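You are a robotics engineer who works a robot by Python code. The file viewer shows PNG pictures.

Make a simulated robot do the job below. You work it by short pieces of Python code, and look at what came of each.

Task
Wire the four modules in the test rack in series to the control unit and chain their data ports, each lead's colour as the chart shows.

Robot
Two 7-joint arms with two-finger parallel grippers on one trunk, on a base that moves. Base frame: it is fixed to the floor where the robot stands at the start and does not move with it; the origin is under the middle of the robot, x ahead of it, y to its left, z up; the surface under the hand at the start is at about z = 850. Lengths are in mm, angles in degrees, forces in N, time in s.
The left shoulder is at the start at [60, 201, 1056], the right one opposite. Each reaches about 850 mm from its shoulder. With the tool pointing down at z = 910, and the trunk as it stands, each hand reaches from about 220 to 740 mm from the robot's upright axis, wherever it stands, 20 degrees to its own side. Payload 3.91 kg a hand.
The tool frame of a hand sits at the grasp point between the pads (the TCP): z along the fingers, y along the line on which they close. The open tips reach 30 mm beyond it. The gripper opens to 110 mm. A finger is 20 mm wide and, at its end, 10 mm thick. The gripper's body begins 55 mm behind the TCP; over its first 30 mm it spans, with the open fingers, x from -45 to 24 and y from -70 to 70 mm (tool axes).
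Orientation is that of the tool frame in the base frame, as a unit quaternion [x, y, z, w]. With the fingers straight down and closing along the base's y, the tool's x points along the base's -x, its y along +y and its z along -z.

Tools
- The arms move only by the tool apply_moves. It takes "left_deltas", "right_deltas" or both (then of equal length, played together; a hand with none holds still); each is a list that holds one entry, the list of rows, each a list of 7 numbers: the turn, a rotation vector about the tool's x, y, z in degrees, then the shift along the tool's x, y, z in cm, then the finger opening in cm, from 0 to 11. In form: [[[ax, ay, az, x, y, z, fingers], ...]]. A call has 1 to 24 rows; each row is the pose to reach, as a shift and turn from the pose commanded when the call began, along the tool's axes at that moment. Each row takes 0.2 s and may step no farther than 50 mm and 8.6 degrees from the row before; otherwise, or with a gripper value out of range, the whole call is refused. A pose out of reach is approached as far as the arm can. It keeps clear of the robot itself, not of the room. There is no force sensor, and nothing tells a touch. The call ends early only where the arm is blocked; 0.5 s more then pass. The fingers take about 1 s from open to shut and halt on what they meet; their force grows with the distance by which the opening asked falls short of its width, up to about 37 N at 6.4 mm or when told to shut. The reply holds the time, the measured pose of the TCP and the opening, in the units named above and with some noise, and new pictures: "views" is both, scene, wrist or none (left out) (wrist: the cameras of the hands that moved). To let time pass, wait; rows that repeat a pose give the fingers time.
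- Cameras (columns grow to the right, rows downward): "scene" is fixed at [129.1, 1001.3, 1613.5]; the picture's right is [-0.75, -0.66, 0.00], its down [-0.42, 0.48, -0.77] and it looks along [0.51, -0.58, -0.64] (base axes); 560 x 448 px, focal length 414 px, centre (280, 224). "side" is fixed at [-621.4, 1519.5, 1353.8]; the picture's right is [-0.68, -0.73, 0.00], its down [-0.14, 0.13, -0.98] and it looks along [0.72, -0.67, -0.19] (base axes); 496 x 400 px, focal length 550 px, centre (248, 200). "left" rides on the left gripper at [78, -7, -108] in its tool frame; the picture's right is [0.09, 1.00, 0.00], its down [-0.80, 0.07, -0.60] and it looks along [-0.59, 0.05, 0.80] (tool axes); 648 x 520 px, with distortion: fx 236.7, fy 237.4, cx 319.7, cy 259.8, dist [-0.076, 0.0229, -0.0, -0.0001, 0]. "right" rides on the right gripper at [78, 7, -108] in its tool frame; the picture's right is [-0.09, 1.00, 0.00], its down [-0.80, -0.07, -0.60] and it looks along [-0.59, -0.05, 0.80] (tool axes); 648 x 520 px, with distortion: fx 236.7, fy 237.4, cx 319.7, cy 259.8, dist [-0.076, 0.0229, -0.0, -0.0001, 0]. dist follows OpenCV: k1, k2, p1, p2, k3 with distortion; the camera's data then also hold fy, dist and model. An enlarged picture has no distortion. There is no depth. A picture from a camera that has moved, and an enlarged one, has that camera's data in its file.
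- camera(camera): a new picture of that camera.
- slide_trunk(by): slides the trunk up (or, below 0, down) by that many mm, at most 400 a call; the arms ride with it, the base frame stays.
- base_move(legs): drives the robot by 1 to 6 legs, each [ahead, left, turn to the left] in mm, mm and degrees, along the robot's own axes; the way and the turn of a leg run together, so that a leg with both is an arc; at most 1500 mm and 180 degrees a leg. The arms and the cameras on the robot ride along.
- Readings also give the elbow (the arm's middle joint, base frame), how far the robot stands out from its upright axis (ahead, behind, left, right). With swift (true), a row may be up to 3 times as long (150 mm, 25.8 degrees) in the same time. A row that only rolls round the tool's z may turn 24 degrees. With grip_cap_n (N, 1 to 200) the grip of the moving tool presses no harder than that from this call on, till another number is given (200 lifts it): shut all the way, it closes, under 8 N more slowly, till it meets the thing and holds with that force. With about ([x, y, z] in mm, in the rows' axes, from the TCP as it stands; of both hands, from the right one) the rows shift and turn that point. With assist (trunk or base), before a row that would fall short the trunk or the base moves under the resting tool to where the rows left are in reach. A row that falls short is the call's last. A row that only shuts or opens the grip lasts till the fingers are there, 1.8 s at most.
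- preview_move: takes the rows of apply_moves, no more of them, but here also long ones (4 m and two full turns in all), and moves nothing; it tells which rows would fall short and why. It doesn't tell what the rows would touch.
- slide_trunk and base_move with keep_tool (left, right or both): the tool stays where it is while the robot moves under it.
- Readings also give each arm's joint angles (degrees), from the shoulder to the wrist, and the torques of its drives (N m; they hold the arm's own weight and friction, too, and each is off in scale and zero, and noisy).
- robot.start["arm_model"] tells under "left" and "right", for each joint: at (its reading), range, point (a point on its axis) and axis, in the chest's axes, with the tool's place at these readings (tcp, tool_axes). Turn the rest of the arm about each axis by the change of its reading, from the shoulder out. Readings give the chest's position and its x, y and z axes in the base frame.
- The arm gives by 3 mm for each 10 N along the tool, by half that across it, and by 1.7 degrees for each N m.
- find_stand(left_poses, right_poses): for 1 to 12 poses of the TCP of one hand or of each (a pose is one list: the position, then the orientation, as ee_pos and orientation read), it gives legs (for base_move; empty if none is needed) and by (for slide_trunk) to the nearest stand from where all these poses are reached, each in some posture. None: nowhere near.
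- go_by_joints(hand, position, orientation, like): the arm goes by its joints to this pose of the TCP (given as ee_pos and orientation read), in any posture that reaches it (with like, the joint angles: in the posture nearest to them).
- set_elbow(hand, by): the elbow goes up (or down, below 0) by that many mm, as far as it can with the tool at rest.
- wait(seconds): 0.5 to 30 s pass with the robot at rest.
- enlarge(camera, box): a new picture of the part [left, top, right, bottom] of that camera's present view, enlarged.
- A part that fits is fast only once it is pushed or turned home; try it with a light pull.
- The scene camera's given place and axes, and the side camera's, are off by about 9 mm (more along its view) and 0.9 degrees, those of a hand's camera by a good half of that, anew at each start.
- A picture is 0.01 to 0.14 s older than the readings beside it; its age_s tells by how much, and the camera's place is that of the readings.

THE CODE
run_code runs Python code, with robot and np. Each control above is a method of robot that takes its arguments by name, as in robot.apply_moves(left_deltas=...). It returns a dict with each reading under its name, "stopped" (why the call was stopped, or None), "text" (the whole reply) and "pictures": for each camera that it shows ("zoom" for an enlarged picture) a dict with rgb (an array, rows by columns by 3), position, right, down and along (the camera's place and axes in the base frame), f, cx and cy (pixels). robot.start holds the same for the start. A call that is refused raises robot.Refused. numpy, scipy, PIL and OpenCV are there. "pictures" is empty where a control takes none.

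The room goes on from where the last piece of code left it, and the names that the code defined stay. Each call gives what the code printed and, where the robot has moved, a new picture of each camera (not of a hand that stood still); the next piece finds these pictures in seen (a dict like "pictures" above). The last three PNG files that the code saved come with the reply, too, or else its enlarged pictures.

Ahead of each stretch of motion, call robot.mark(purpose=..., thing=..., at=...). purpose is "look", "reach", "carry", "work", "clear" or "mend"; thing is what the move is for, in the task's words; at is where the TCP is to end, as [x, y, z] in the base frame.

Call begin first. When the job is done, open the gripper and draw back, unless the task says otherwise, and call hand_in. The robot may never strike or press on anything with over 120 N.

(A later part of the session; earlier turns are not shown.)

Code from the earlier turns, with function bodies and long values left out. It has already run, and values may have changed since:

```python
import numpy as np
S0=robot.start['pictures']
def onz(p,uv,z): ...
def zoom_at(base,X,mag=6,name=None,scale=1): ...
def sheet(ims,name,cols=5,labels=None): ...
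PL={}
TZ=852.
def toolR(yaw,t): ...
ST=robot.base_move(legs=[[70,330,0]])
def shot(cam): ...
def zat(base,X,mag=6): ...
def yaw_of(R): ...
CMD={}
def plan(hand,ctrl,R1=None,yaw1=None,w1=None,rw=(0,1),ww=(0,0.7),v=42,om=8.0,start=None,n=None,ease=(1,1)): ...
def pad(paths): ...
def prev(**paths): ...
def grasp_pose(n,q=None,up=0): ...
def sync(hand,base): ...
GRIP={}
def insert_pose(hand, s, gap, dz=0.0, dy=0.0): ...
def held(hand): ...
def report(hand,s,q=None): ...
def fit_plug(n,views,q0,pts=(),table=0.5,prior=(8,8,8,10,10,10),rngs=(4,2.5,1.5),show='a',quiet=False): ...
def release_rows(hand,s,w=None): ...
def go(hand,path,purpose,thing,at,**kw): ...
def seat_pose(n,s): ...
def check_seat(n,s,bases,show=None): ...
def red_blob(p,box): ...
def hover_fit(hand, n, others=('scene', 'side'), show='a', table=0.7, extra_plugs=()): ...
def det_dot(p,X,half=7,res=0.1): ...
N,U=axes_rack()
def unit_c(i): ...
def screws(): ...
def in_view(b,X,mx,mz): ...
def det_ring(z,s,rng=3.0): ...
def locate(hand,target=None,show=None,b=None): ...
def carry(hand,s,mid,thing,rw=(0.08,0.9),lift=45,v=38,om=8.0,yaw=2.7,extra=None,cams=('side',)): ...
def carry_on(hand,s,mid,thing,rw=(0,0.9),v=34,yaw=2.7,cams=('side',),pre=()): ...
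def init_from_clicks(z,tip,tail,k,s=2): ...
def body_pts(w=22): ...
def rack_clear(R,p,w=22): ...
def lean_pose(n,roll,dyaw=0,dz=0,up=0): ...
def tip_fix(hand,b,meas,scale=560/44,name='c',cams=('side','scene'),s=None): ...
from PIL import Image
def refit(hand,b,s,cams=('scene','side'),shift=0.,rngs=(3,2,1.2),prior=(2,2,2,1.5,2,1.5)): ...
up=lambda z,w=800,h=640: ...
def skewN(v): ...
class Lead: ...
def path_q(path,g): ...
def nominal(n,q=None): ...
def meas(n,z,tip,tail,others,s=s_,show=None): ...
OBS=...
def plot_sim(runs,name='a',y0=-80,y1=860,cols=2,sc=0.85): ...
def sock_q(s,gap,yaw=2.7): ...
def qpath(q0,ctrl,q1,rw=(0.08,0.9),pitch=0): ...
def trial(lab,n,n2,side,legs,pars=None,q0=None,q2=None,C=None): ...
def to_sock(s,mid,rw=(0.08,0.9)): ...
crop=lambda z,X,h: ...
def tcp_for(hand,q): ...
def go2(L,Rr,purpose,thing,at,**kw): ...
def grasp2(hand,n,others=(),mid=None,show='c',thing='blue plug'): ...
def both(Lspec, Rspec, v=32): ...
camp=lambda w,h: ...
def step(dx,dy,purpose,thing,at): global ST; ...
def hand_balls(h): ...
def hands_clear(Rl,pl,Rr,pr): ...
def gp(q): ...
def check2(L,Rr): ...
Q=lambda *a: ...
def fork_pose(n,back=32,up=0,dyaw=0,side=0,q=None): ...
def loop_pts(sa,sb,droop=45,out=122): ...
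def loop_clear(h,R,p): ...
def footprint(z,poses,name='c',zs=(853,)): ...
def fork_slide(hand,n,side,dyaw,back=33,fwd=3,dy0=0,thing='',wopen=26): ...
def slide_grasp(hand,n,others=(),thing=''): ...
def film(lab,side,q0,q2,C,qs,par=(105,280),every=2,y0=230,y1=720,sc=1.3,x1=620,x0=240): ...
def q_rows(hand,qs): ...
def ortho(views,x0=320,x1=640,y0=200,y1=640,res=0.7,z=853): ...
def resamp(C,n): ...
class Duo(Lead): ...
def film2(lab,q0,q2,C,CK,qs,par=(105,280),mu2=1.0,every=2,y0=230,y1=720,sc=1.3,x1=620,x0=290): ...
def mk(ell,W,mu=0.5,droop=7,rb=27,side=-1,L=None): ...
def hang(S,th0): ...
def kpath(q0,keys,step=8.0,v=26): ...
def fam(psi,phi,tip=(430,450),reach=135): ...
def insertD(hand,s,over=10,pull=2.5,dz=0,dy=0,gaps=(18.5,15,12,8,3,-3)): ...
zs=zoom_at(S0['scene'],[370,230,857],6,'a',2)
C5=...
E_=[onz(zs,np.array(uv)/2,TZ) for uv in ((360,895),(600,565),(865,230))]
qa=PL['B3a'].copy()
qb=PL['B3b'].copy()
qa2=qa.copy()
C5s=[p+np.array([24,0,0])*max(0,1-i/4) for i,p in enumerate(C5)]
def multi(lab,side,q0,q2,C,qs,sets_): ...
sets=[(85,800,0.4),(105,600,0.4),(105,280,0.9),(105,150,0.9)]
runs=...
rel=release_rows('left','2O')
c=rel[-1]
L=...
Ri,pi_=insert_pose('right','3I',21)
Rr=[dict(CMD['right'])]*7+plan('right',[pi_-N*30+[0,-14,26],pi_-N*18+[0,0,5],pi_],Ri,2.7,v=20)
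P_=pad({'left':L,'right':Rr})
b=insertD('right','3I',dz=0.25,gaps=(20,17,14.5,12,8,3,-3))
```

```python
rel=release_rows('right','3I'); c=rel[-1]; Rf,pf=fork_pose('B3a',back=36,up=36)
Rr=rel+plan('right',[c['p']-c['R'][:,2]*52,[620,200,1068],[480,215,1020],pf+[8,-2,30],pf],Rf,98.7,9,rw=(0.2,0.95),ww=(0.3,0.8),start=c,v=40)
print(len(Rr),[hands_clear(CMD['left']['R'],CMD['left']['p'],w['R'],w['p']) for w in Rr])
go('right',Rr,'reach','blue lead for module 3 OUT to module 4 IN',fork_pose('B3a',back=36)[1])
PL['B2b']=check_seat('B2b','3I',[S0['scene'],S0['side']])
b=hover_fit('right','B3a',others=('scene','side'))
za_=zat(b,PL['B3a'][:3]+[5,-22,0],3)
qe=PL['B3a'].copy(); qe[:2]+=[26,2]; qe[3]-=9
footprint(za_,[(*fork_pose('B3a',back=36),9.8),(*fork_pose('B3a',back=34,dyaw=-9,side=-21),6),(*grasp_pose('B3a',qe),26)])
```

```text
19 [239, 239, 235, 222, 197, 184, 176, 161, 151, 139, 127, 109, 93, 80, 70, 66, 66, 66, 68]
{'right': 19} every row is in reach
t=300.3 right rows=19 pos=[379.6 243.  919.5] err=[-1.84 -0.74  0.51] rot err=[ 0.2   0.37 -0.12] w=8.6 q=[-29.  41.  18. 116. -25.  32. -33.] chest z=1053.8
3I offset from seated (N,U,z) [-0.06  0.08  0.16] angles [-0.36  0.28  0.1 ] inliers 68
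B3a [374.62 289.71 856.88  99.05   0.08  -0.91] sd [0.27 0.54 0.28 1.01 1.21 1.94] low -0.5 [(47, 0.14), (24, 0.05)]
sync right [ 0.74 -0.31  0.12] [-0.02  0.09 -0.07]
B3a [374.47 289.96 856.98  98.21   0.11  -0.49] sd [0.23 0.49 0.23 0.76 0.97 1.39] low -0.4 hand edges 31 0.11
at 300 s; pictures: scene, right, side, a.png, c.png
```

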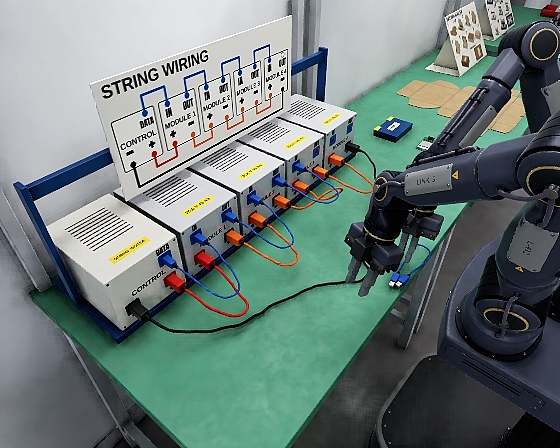

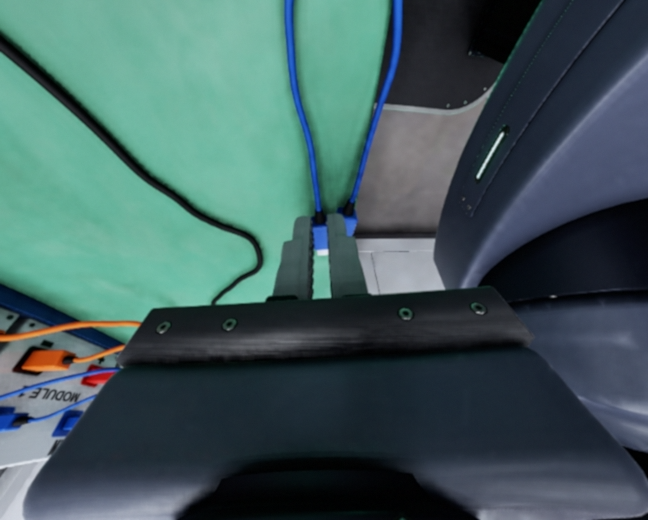

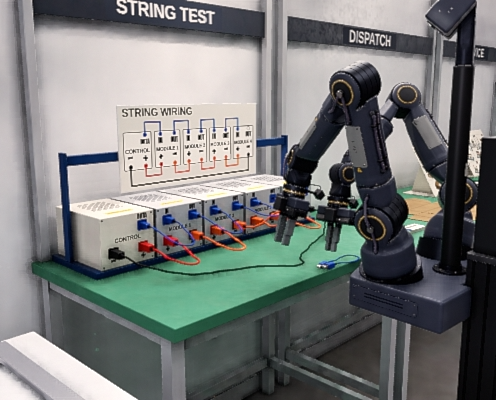

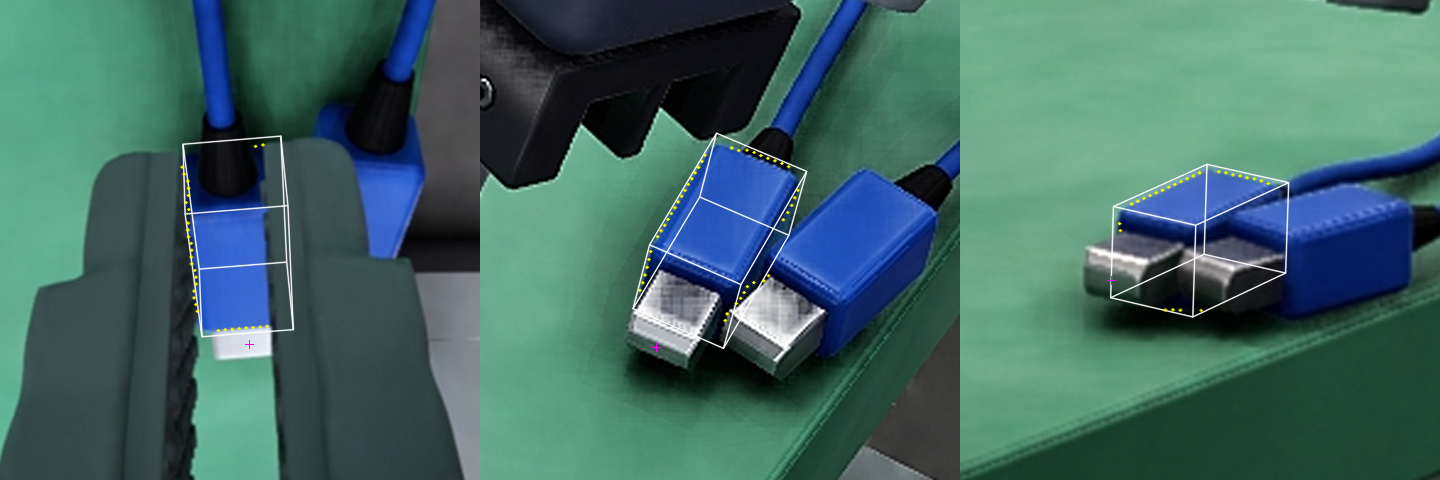

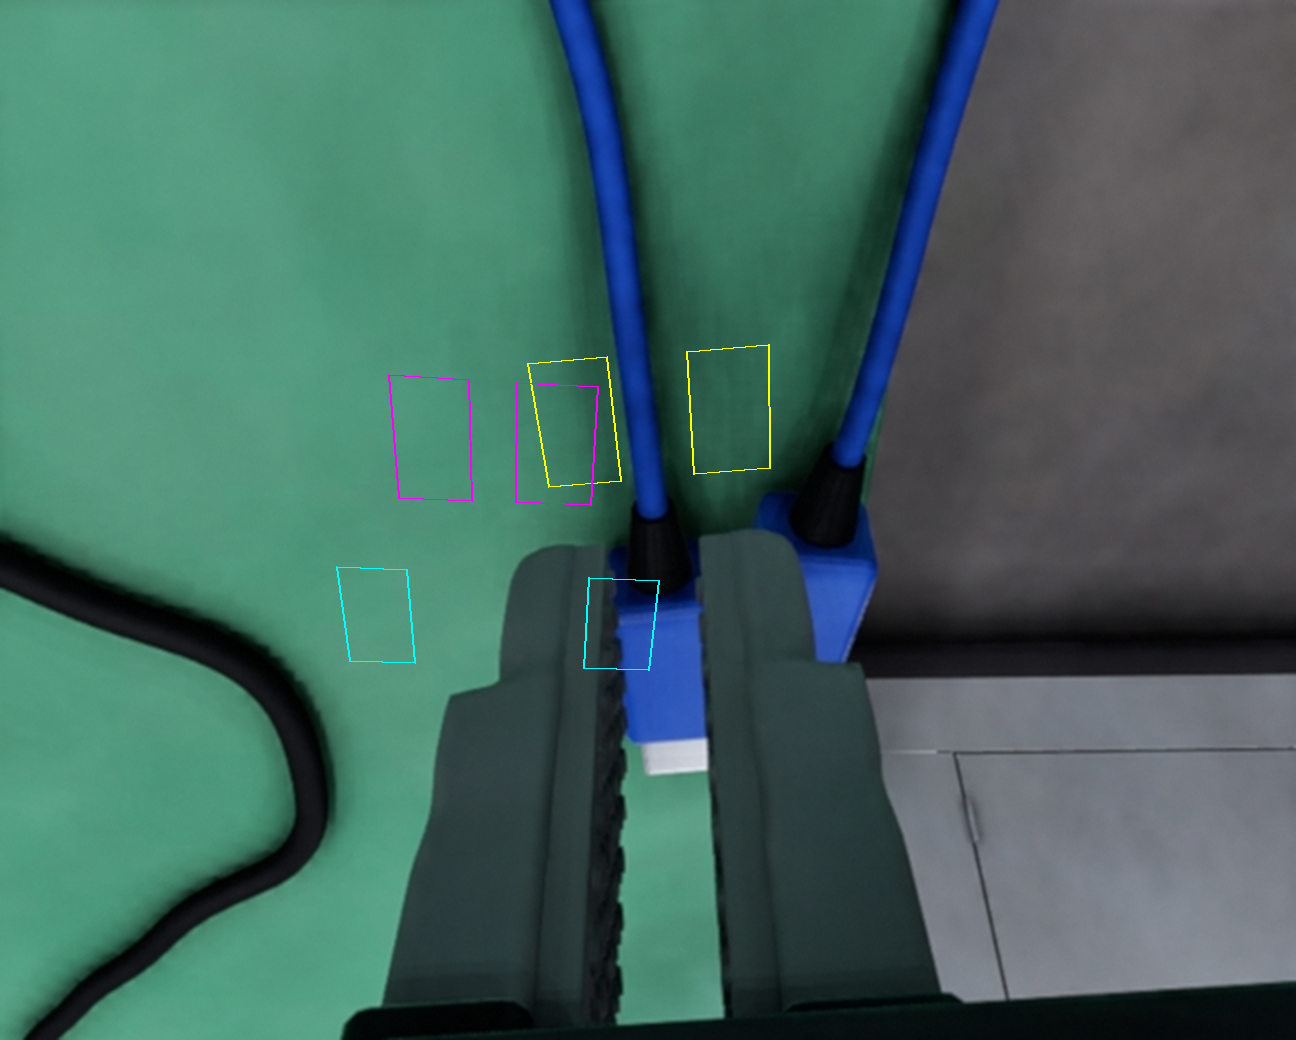

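```python
Rf,pf=fork_pose('B3a',back=35,side=-1.1); Rs,ps=fork_pose('B3a',back=33,dyaw=-10,side=-19.5)
p1=plan('right',[pf+[0,0,14],pf],Rf,v=14,rw=(0,0.6)); p2=plan('right',[ps],Rs,w1=5,ww=(0,0.05),rw=(0,0.6),start=p1[-1],n=4)
go('right',p1+p2+[dict(p2[-1],w=26)],'work','slide one plug of the blue lead clear of the other',ps,blend=0)
b=shot('right'); za_=zat(b,PL['B3a'][:3]+[14,-5,0],3); Image.fromarray(za_['rgb']).resize((1296,1040),Image.LANCZOS).save('c.png')
zs=zoom_at(S0['scene'],[380,280,857],6,'a',1.6)
```

```text
{'right': 10} every row is in reach
t=302.8 right rows=10 pos=[398.7 249.3 882.5] err=[ 0.04  0.28 -0.49] rot err=[-0.22  0.3  -0.29] w=25.5 q=[-34.  46.  10. 115. -26.  24. -23.] chest z=1053.8
at 303 s; pictures: scene, right, side, c.png, a.png
```

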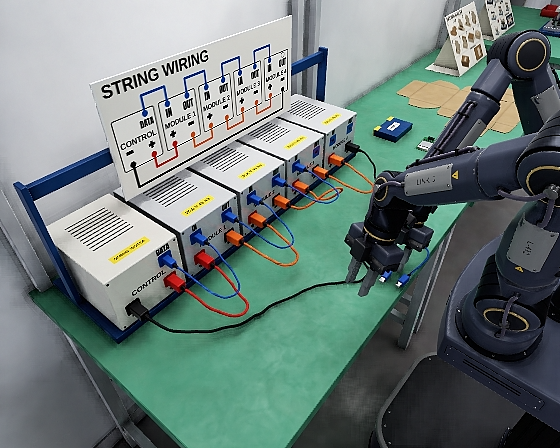

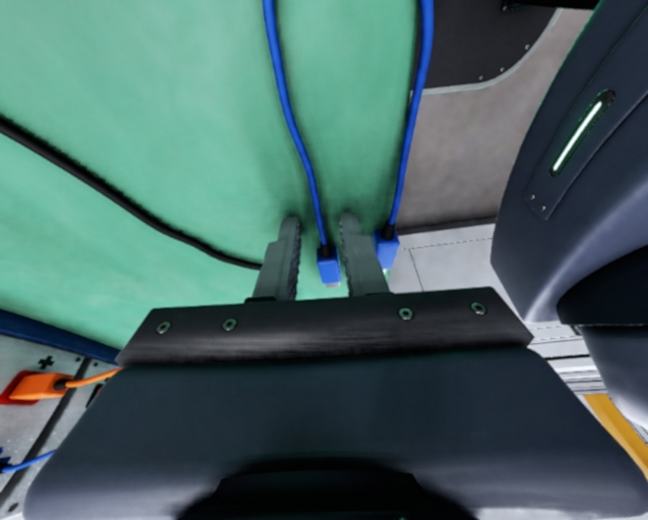

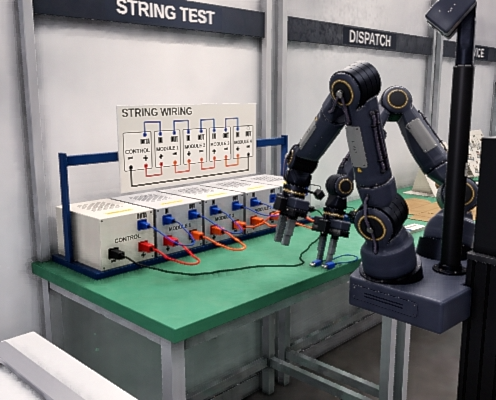

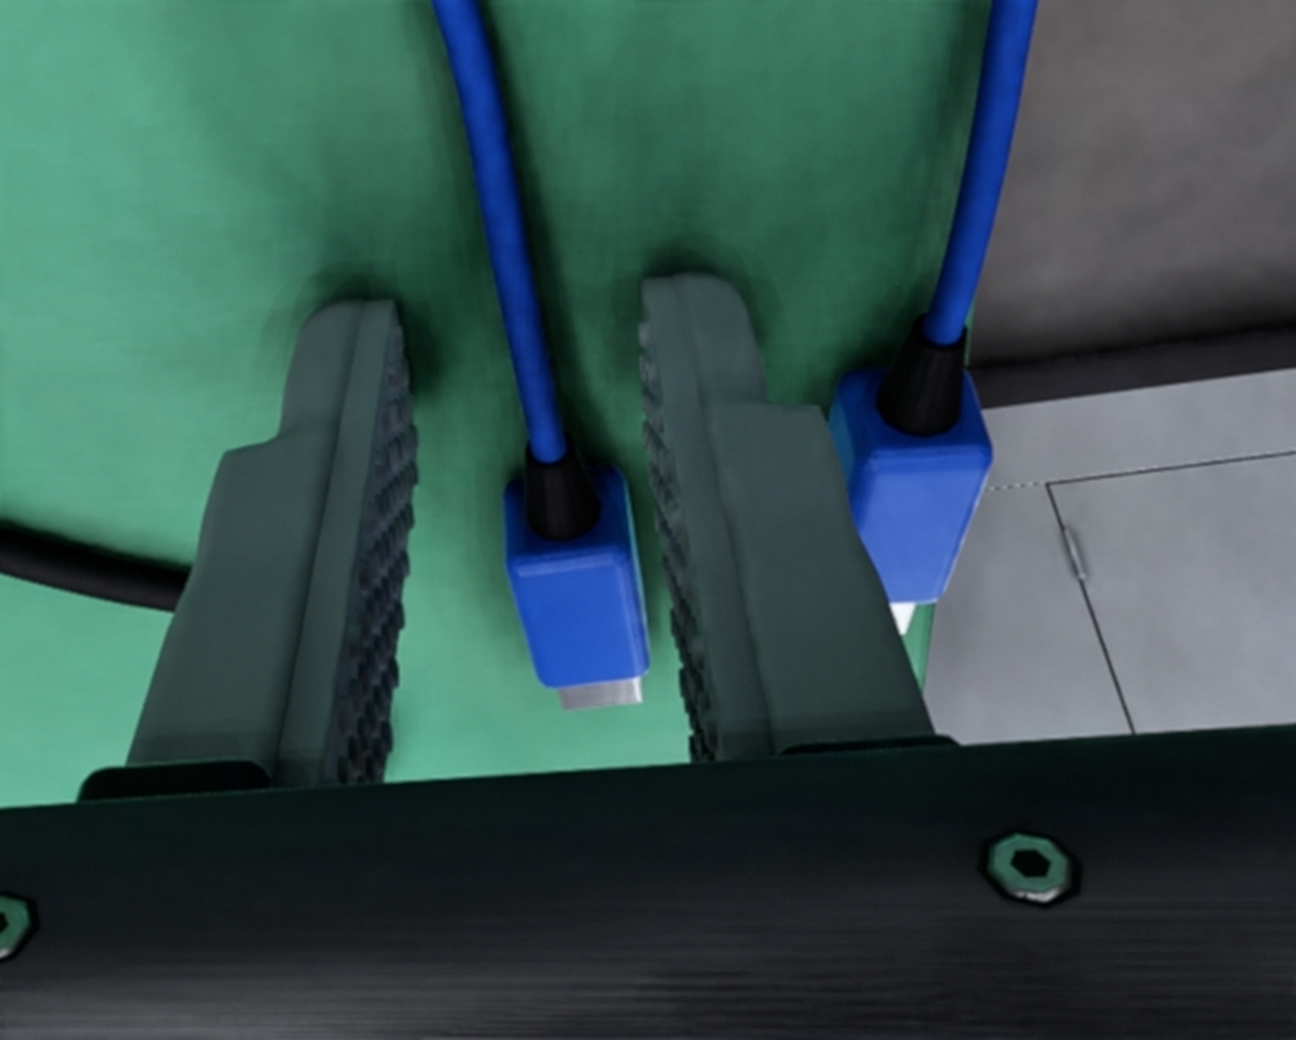

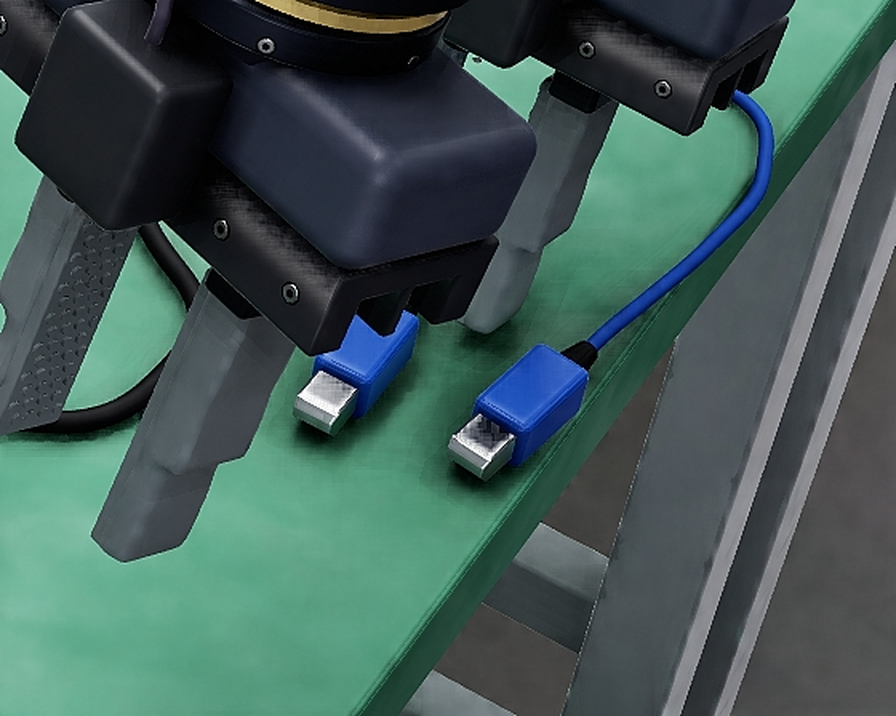

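```python
q0=init_from_clicks(za_,(600,690),(548,455),'D',s=2); print(q0); zd=zoom_at(S0['side'],[380,285,857],6)
PL['B3a']=fit_plug('B3a',[zat(b,q0[:3],4),zs,zd],q0,prior=(3,3,1,4,2,2),rngs=(3,2,1.2),show=None)
b=hover_fit('right','B3a',others=('scene','side'))
PL['B3b']=fit_plug('B3b',[zs,zd,zat(b,PL['B3b'][:3],4)],PL['B3b'],prior=(3,3,1,4,2,2),rngs=(2.5,1.5,1),show=None)
assert np.linalg.norm(PL['B3a'][:2]-q0[:2])<5 and PL['B3a'][0]-PL['B3b'][0]>35
b=slide_grasp('right','B3a',others=('side',),thing='blue lead for module 3 OUT to module 4 IN')
```

```text
length 54.4
[397.74 297.32 857.2   92.64   0.     0.  ]
B3a [397.51 297.17 856.85  92.52   0.    -0.51] sd [0.1  0.58 0.25 0.56 1.12 1.01] low -0.5 [(50, 0.06), (5, 1.17), (27, 0.44)]
B3a [396.05 293.89 857.36  92.77   0.77  -0.07] sd [0.26 0.51 0.23 1.06 1.09 1.85] low -0.1 [(40, 0.13), (48, 0.15)]
sync right [-0.15 -0.81  0.35] [-0.1   0.13 -0.08]
B3a [395.86 294.1  857.5   92.37   0.82  -1.99] sd [0.21 0.42 0.21 0.5  0.86 0.93] low -0.2 hand edges 49 0.06
B3b [356.02 281.17 857.48  84.66   0.51  -0.38] sd [0.1  0.24 0.11 0.72 0.79 1.11] low 0.1 [(52, 0.09), (51, 0.06), (34, 0.05)]
{'right': 6} every row is in reach
t=304.9 right rows=6 pos=[396.2 283.9 884. ] err=[-0.12  0.89  1.01] rot err=[ 0.11 -0.31 -0.12] w=14.7 q=[-36.  50.  12. 110. -26.  27. -24.] chest z=1053.8
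B3a [395.97 293.79 857.38  92.29   0.12  -0.02] sd [0.12 0.31 0.21 0.41 0.71 0.64] low 0.1 [(53, 0.22), (30, 0.21)]
grip [-3.31 -0.1  27.59] [-0.02  0.12 -0.08]
at 305 s; pictures: scene, right, side, a.png, c.png
```

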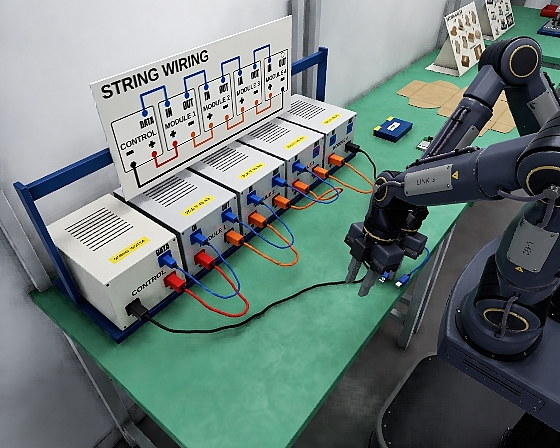

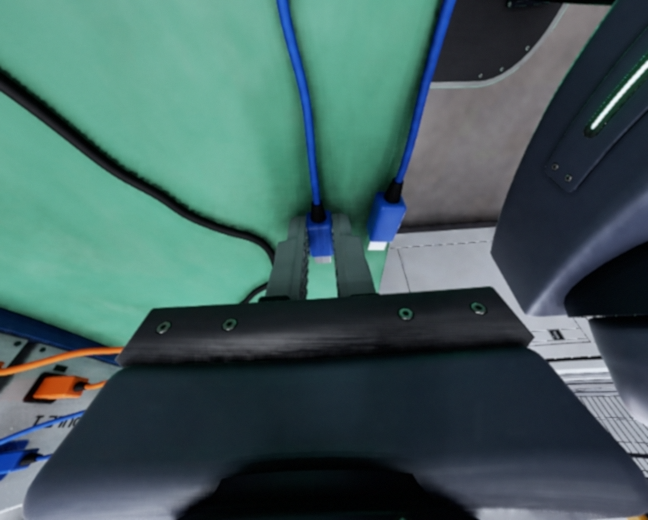

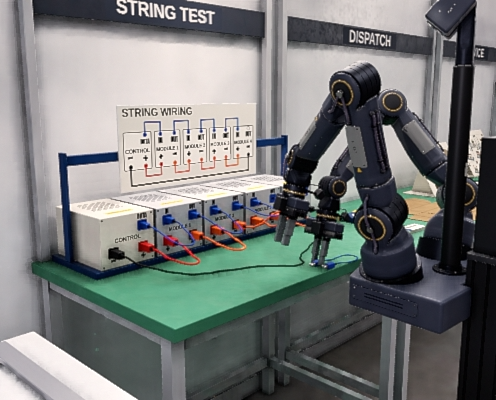

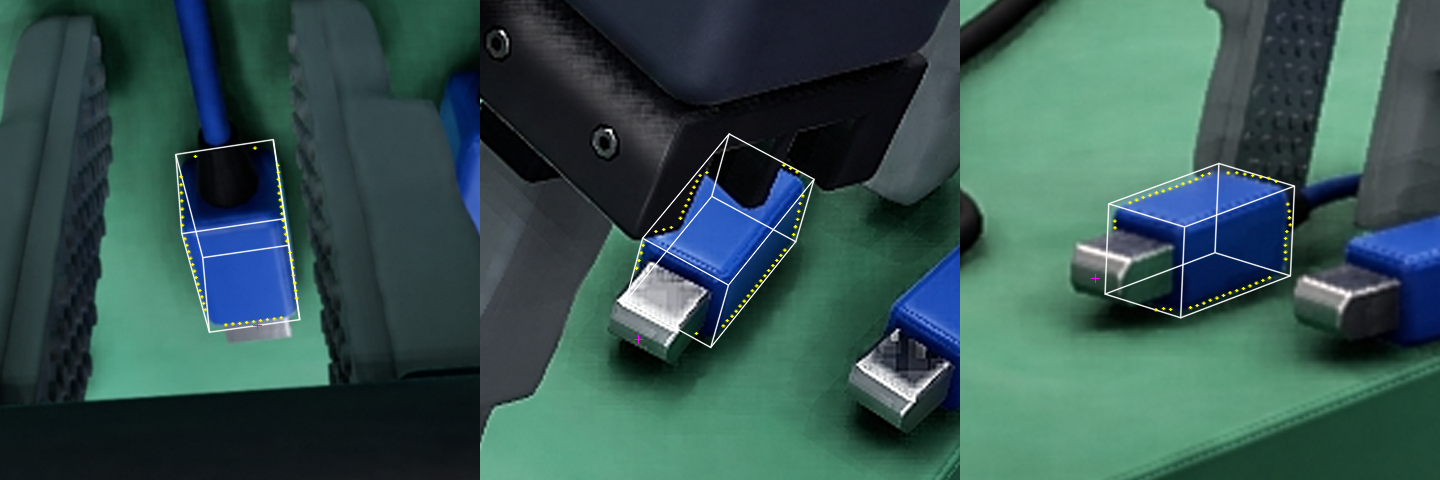

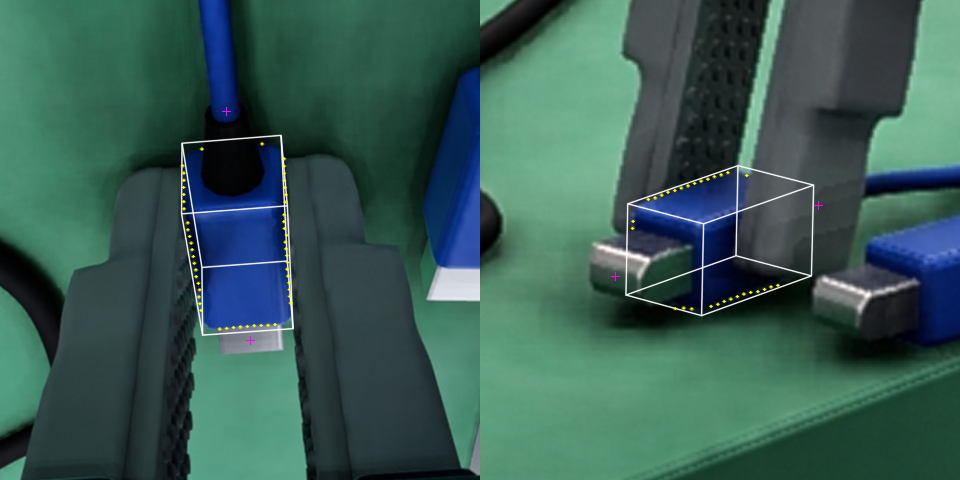

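```python
z1=zoom_at(S0['scene'],np.array([450,230,880.]),2.5); z2=zoom_at(S0['side'],np.array([520,230,920.]),3)
sheet([up(z1,980,784),up(z2,980,784)],'a',2)
```

```text
at 305 s; pictures: a.png
```

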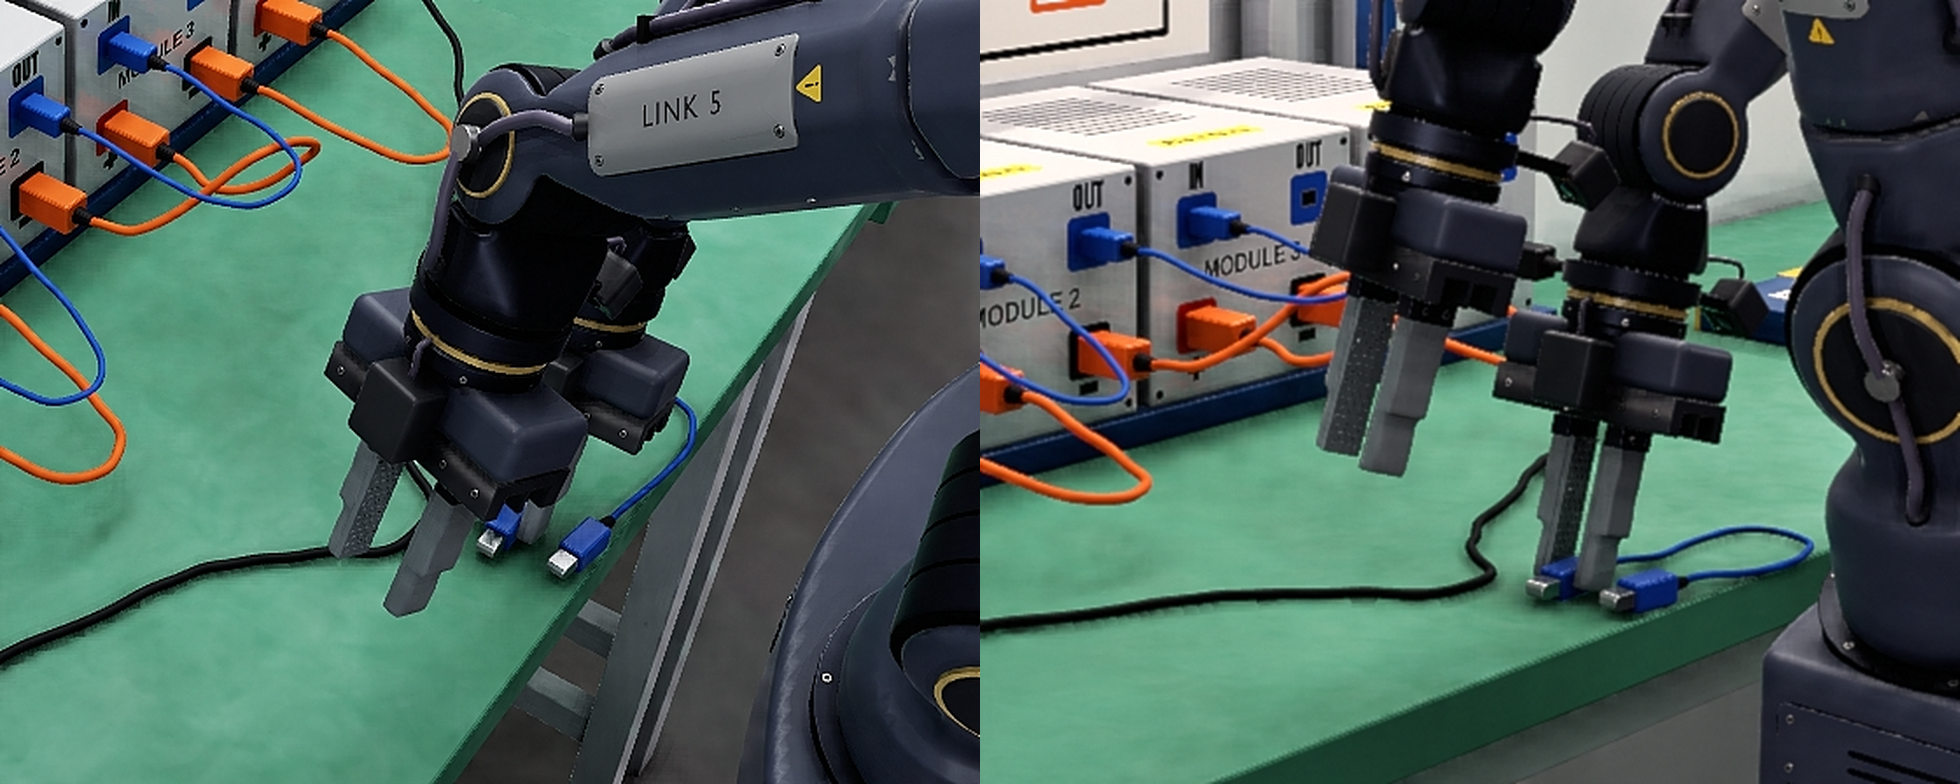

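```python
qa=held('right'); qb=PL['B3b'].copy(); print(qa,qb)
print(C5s)
qs=kpath(qa,[(410,290,878,83),(462,250,885,64),(502,185,887,42),(515,125,888,26)])
print(len(qs))
res=multi('A',+1,qa,qb,C5s,qs,sets)
Rr=q_rows('right',qs)
Rg,pg=grasp_pose('B3b',up=45); print(pg,yaw_of(Rg))
print(hands_clear(Rg,pg,Rr[-1]['R'],Rr[-1]['p']))
Rg0,pg0=grasp_pose('B3b'); print(hands_clear(Rg0,pg0,Rr[-1]['R'],Rr[-1]['p']))
```

```text
[395.97 293.79 857.38  92.29   0.12  -0.02] [356.02 281.17 857.48  84.66   0.51  -0.38]
[array([403.46, 261.23, 857.  ]), array([401.3 , 234.02, 854.  ]), array([401.27, 206.95, 852.  ]), array([403.22, 183.19, 852.  ]), array([398.66, 150.59, 852.  ]), array([387.81, 133.81, 852.  ]), array([363.58, 134.2 , 852.  ]), array([348.04, 153.5 , 851.  ]), array([347.27, 181.09, 851.  ]), array([350.53, 217.08, 854.  ]), array([353.63, 251.8 , 857.  ])]
11
A 11 (85, 800, 0.4) [368. 280. 857.  89.  -0.  -0.] min x 358.1 max roll 0 min dist 44 clear 47
A 11 (105, 600, 0.4) [358. 280. 857.  97.  -0.  -1.] min x 355.8 max roll 1 min dist 46 clear 46
A 11 (105, 280, 0.9) [357. 280. 857.  97.  -0.  -1.] min x 355.7 max roll 1 min dist 46 clear 47
A 11 (105, 150, 0.9) [361. 276. 857.  96.  -0.  -2.] min x 355.3 max roll 2 min dist 46 clear 43
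[355.01 270.34 928.27] 84.66386620317395
57
62
at 305 s; pictures: none, as the robot has not moved
```

```python
qh=np.array([359,279,857.4,92,0,0.]); Rh_,ph_=grasp_pose('B3b',qh,up=45); print(ph_)
for k,n in ((4,9),(5,8),(5,9),(6,8)):
    L=[dict(CMD['left'])]*k+plan('left',[np.array([368,335,962.]),ph_],Rh_,n=n,w1=32)
    P_=pad({'left':L,'right':Rr})
    print(k,n,[hands_clear(a['R'],a['p'],b_['R'],b_['p']) for a,b_ in zip(P_['left'],P_['right'])])
L=[dict(CMD['left'])]*5+plan('left',[np.array([368,335,962.]),ph_],Rh_,n=9,w1=32)
r=prev(left=L,right=Rr)
print(ST['left_joint angles'],ST['right_joint angles'],ST['left_elbow'],ST['right_elbow'])
```

```text
[359.39 267.91 928.09]
4 9 [39, 32, 39, 54, 64, 68, 71, 71, 67, 62, 53, 46, 44]
5 8 [39, 32, 39, 54, 73, 83, 85, 83, 77, 67, 55, 46, 44]
5 9 [39, 32, 39, 54, 73, 84, 89, 91, 88, 80, 68, 53, 46, 44]
6 8 [39, 32, 39, 54, 73, 93, 104, 106, 101, 90, 74, 55, 46, 44]
{'left': 14, 'right': 14} every row is in reach
[10.2, 1.1, 13.6, 131.9, -46.4, 54.1, 105.2] [-36.2, 49.5, 11.8, 109.8, -26.4, 26.8, -24.0] [145.3, 476.4, 1372.9] [348.7, 23.0, 1312.4]
at 305 s; pictures: scene, side
```

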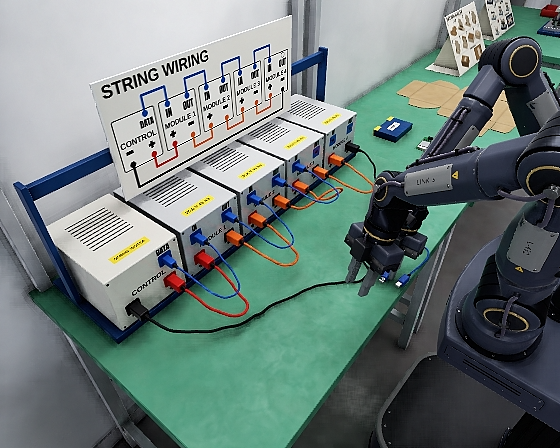

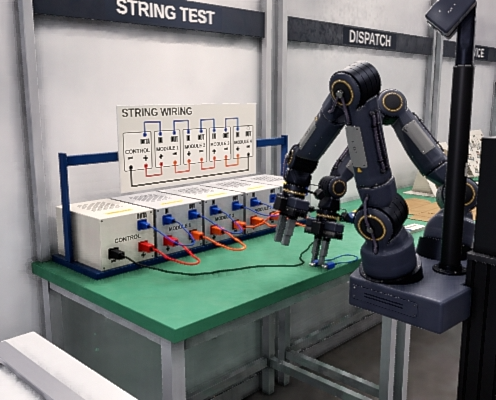

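```python
L=[dict(CMD['left'])]*4+plan('left',[np.array([368,335,962.]),ph_],Rh_,n=9,w1=32)
r=go2(L,Rr,'reach','other plug of the last blue lead',ph_)
print(ST['stopped'],ST['left_ee_pos'],ST['right_ee_pos'],ST['right_width'],ST['left_joint angles'])
z1=zoom_at(S0['scene'],np.array([400,240,870.]),4); z2=zoom_at(S0['side'],np.array([400,240,880.]),4)
sheet([up(z1,980,784),up(z2,980,784)],'a',2)
```

```text
{'left': 13, 'right': 13} every row is in reach
t=308.7 left rows=13 pos=[360.3 266.  929. ] err=[ 0.91 -1.91  0.91] rot err=[0.1  0.03 0.13] w=31.8 q=[-15.  29.  26. 130. -45.  61. 168.] chest z=1053.7
t=308.7 right rows=13 pos=[506.3 121.8 912.9] err=[ 1.08  1.49 -0.69] rot err=[-0.01 -0.06  0.31] w=14.7 q=[-40.  37. -18. 115. -18.  23.  14.] chest z=1053.7
None [360.3, 266.0, 929.0] [506.3, 121.8, 912.9] 14.7 [-14.8, 28.7, 25.6, 129.6, -45.0, 61.1, 168.0]
at 309 s; pictures: scene, right, left, side, a.png
```

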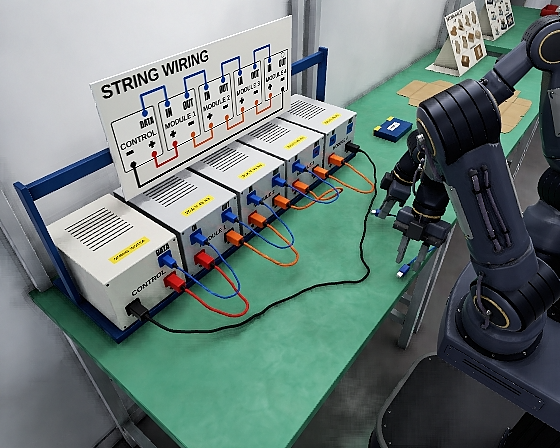

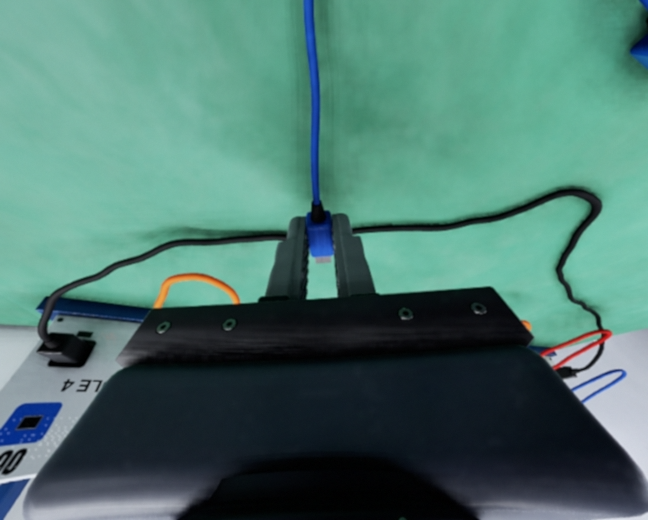

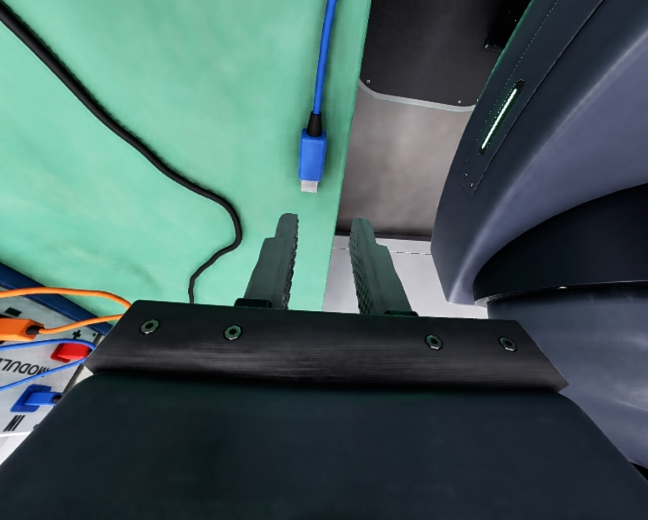

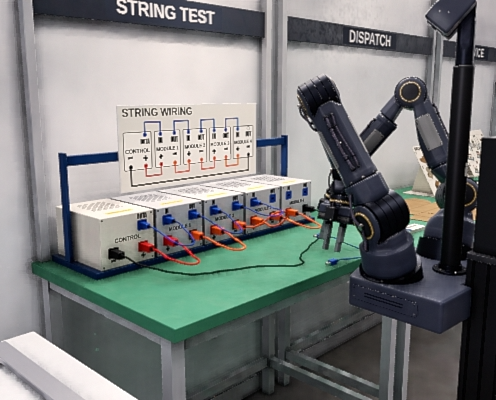

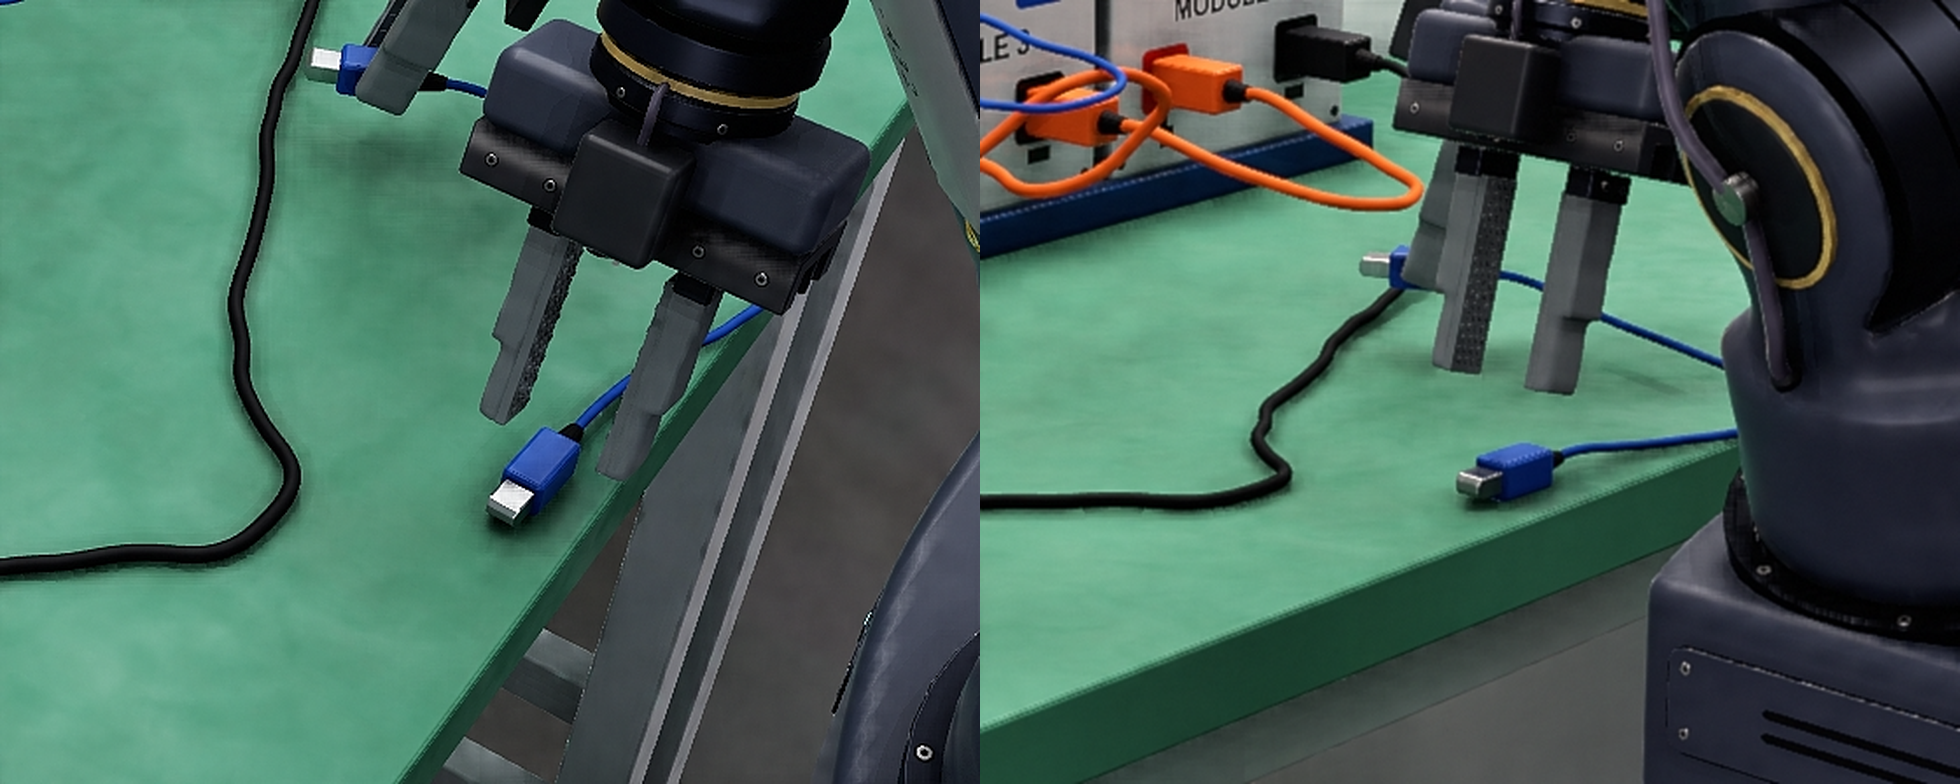

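```python
PL['B3b']=init_from_clicks(z1,(508*z1['rgb'].shape[1]/980,508*z1['rgb'].shape[1]/980),(565*z1['rgb'].shape[1]/980,437*z1['rgb'].shape[1]/980),'D',1) if False else np.array([360,278,857.4,90,0,0.])
q=fit_plug('B3b',[zoom_at(S0[c],PL['B3b'][:3],6) for c in('scene','side')],PL['B3b'],table=0.7,prior=(6,6,2,8,3,4),rngs=(6,4,2.5,1.5),show='b')
PL['B3b']=q
b=hover_fit('left','B3b')
print([j['range'] for j in robot.start['arm_model']['left']['joints']] if 'joints' in robot.start['arm_model']['left'] else robot.start['arm_model']['left'])
```

```text
B3b [369.26 271.53 858.11  88.57   1.69   1.95] sd [0.77 3.31 0.47 5.91 1.88 3.08] low 0.3 [(9, 0.83), (19, 0.17)]
B3b [371.45 270.87 857.3   89.5    0.26   0.67] sd [0.66 2.89 0.37 2.87 1.54 2.39] low -0.1 [(21, 0.24), (19, 0.16)]
sync left [ 0.5  -0.83  1.17] [0.14 0.04 0.06]
B3b [371.33 267.79 857.4   89.58   0.23   0.29] sd [0.37 1.39 0.33 1.73 1.45 1.79] low 0.0 hand edges 27 0.07
{'at': [15.57, -19.14, -6.43, 117.07, -21.41, 75.23, -17.49], 'range': [[-129.0, 129.0], [-84.0, 118.0], [-147.0, 147.0], [2.0, 152.0], [-164.0, 164.0], [-115.0, 115.0], [-172.0, 172.0]], 'point': [[59.2, 145.5, -150.8], [59.1, 200.6, 0.4], [27.0, 225.0, 93.5], [-47.9, 281.9, 310.6], [44.2, 311.0, 285.2], [239.9, 372.7, 231.3], [239.9, 372.7, 161.3]], 'axis': [[-0.0008, 0.3422, 0.9396], [-0.2681, 0.9051, -0.3299], [0.3166, -0.2406, -0.9176], [-0.3683, 0.8602, -0.3527], [-0.9225, -0.2908, 0.254], [-0.3006, 0.9538, 0.0005], [-0.0009, -0.0008, 1.0]], 'slides': [False, False, False, False, False, False, False], 'tcp': [240.1, 372.9, 26.3], 'tool_axes': [[-1.0, 0.0, -0.0009], [0.0, 1.0, 0.0008], [0.0009, 0.0008, -1.0]]}
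at 309 s; pictures: b.png, a.png
```

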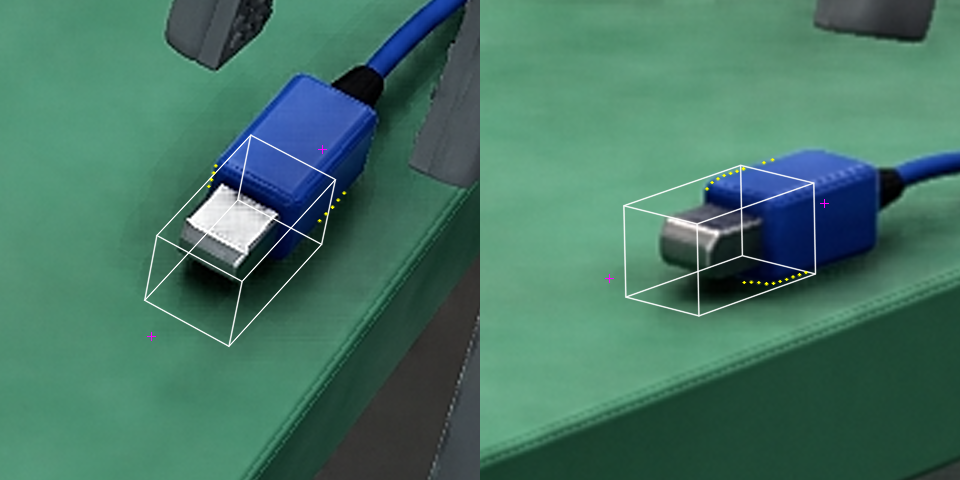

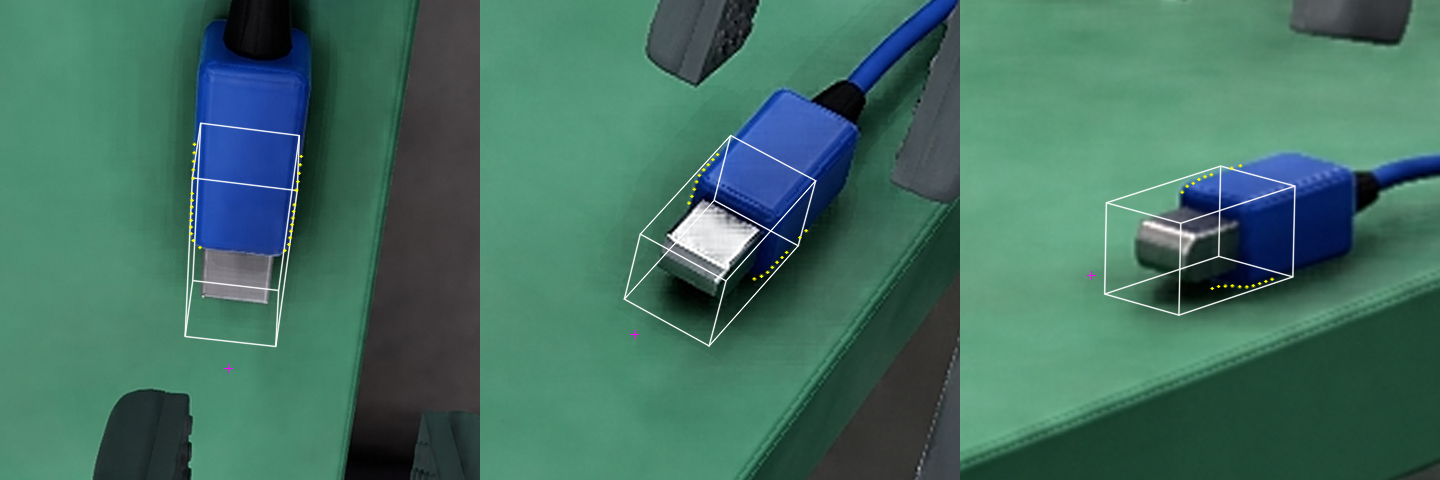

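```python
PL['B3b']=np.array([371.5,249,857.4,90,0,0.])
b=hover_fit('left','B3b')
Rg,pg=grasp_pose('B3b'); print(pg,hands_clear(Rg,pg,CMD['right']['R'],CMD['right']['p']))
path=plan('left',[pg+[0,0,22],pg],Rg,v=16,rw=(0,0.65)); r=prev(left=path)
print([hands_clear(a['R'],a['p'],CMD['right']['R'],CMD['right']['p']) for a in path])
```

```text
B3b [371.36 249.85 857.21  90.1   -0.32   0.29] sd [0.18 0.43 0.21 0.95 1.02 1.5 ] low -0.2 [(50, 0.06), (48, 0.11)]
sync left [ 0.2  -1.25  0.29] [0.02 0.02 0.04]
B3b [371.42 249.88 857.2   89.83  -0.16   0.1 ] sd [0.16 0.37 0.19 0.51 0.89 1.12] low -0.1 hand edges 59 0.04
[371.39 238.71 882.86] 22
{'left': 6} every row is in reach
[39, 32, 25, 23, 22, 22]
at 309 s; pictures: scene, side, a.png
```

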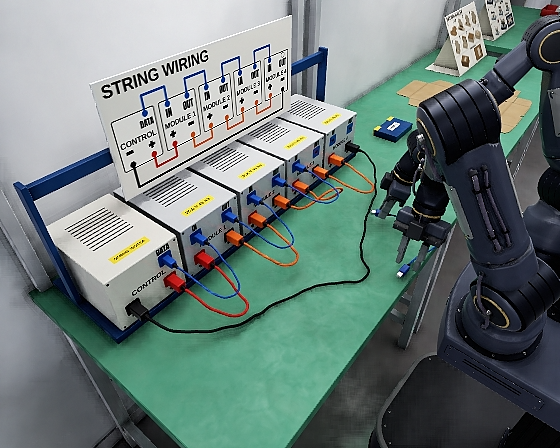

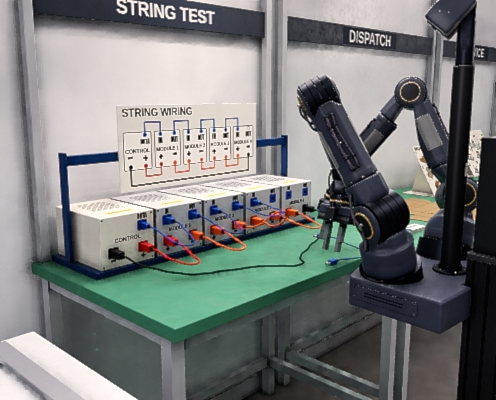

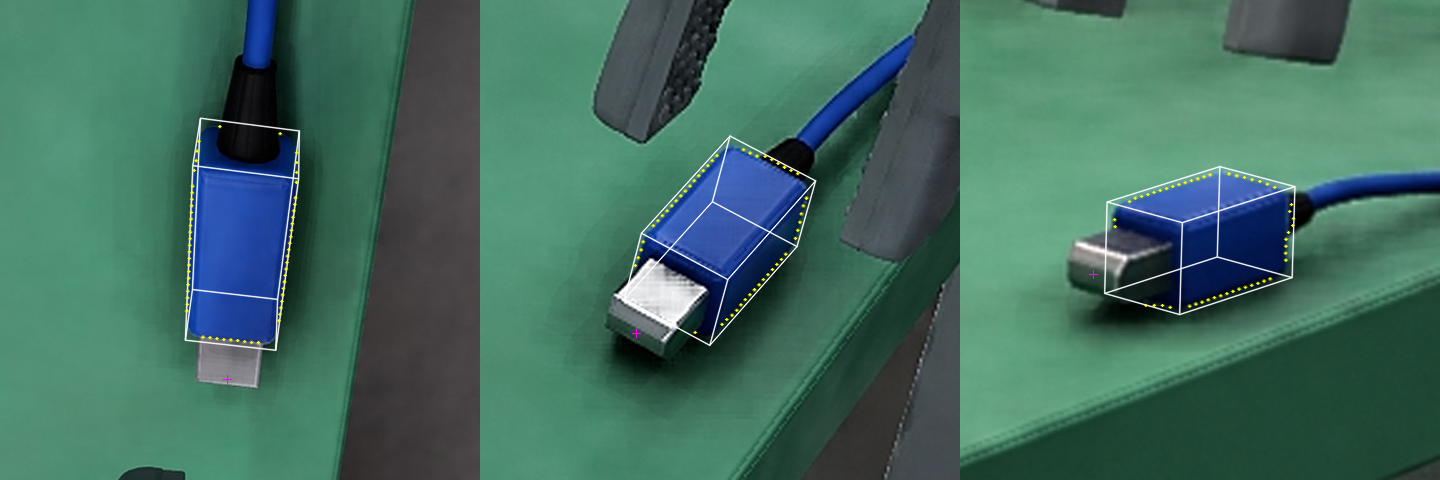

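```python
b=grasp2('left','B3b',others=('scene','side'),thing='other plug of the last blue lead')
print(held('left'),held('right'),GRIP['left'])
```

```text
{'left': 8} every row is in reach
t=310.9 left rows=8 pos=[370.5 237.9 883.1] err=[-0.89 -0.81  0.24] rot err=[-0.15  0.25  0.12] w=14.8 q=[-27.  39.  12. 127. -47.  51. 170.] chest z=1053.9
B3b [371.45 249.57 857.12  90.02  -0.05   0.32] sd [0.1  0.24 0.14 0.41 0.68 0.6 ] low -0.2 [(52, 0.25), (37, 0.32), (34, 0.17)]
grip [-3.27 -0.04 27.75] [0.32 0.11 0.18]
[371.45 249.57 857.12  90.02  -0.05   0.32] [515.27 125.38 887.83  26.08  -0.01  -0.01] {'n': 'B3b', 'R': array([[-0.96,  0.  , -0.28],
       [ 0.  ,  1.  , -0.01],
       [ 0.28, -0.01, -0.96]]), 't': array([-3.27, -0.04, 27.75])}
at 311 s; pictures: scene, left, side, c.png
```

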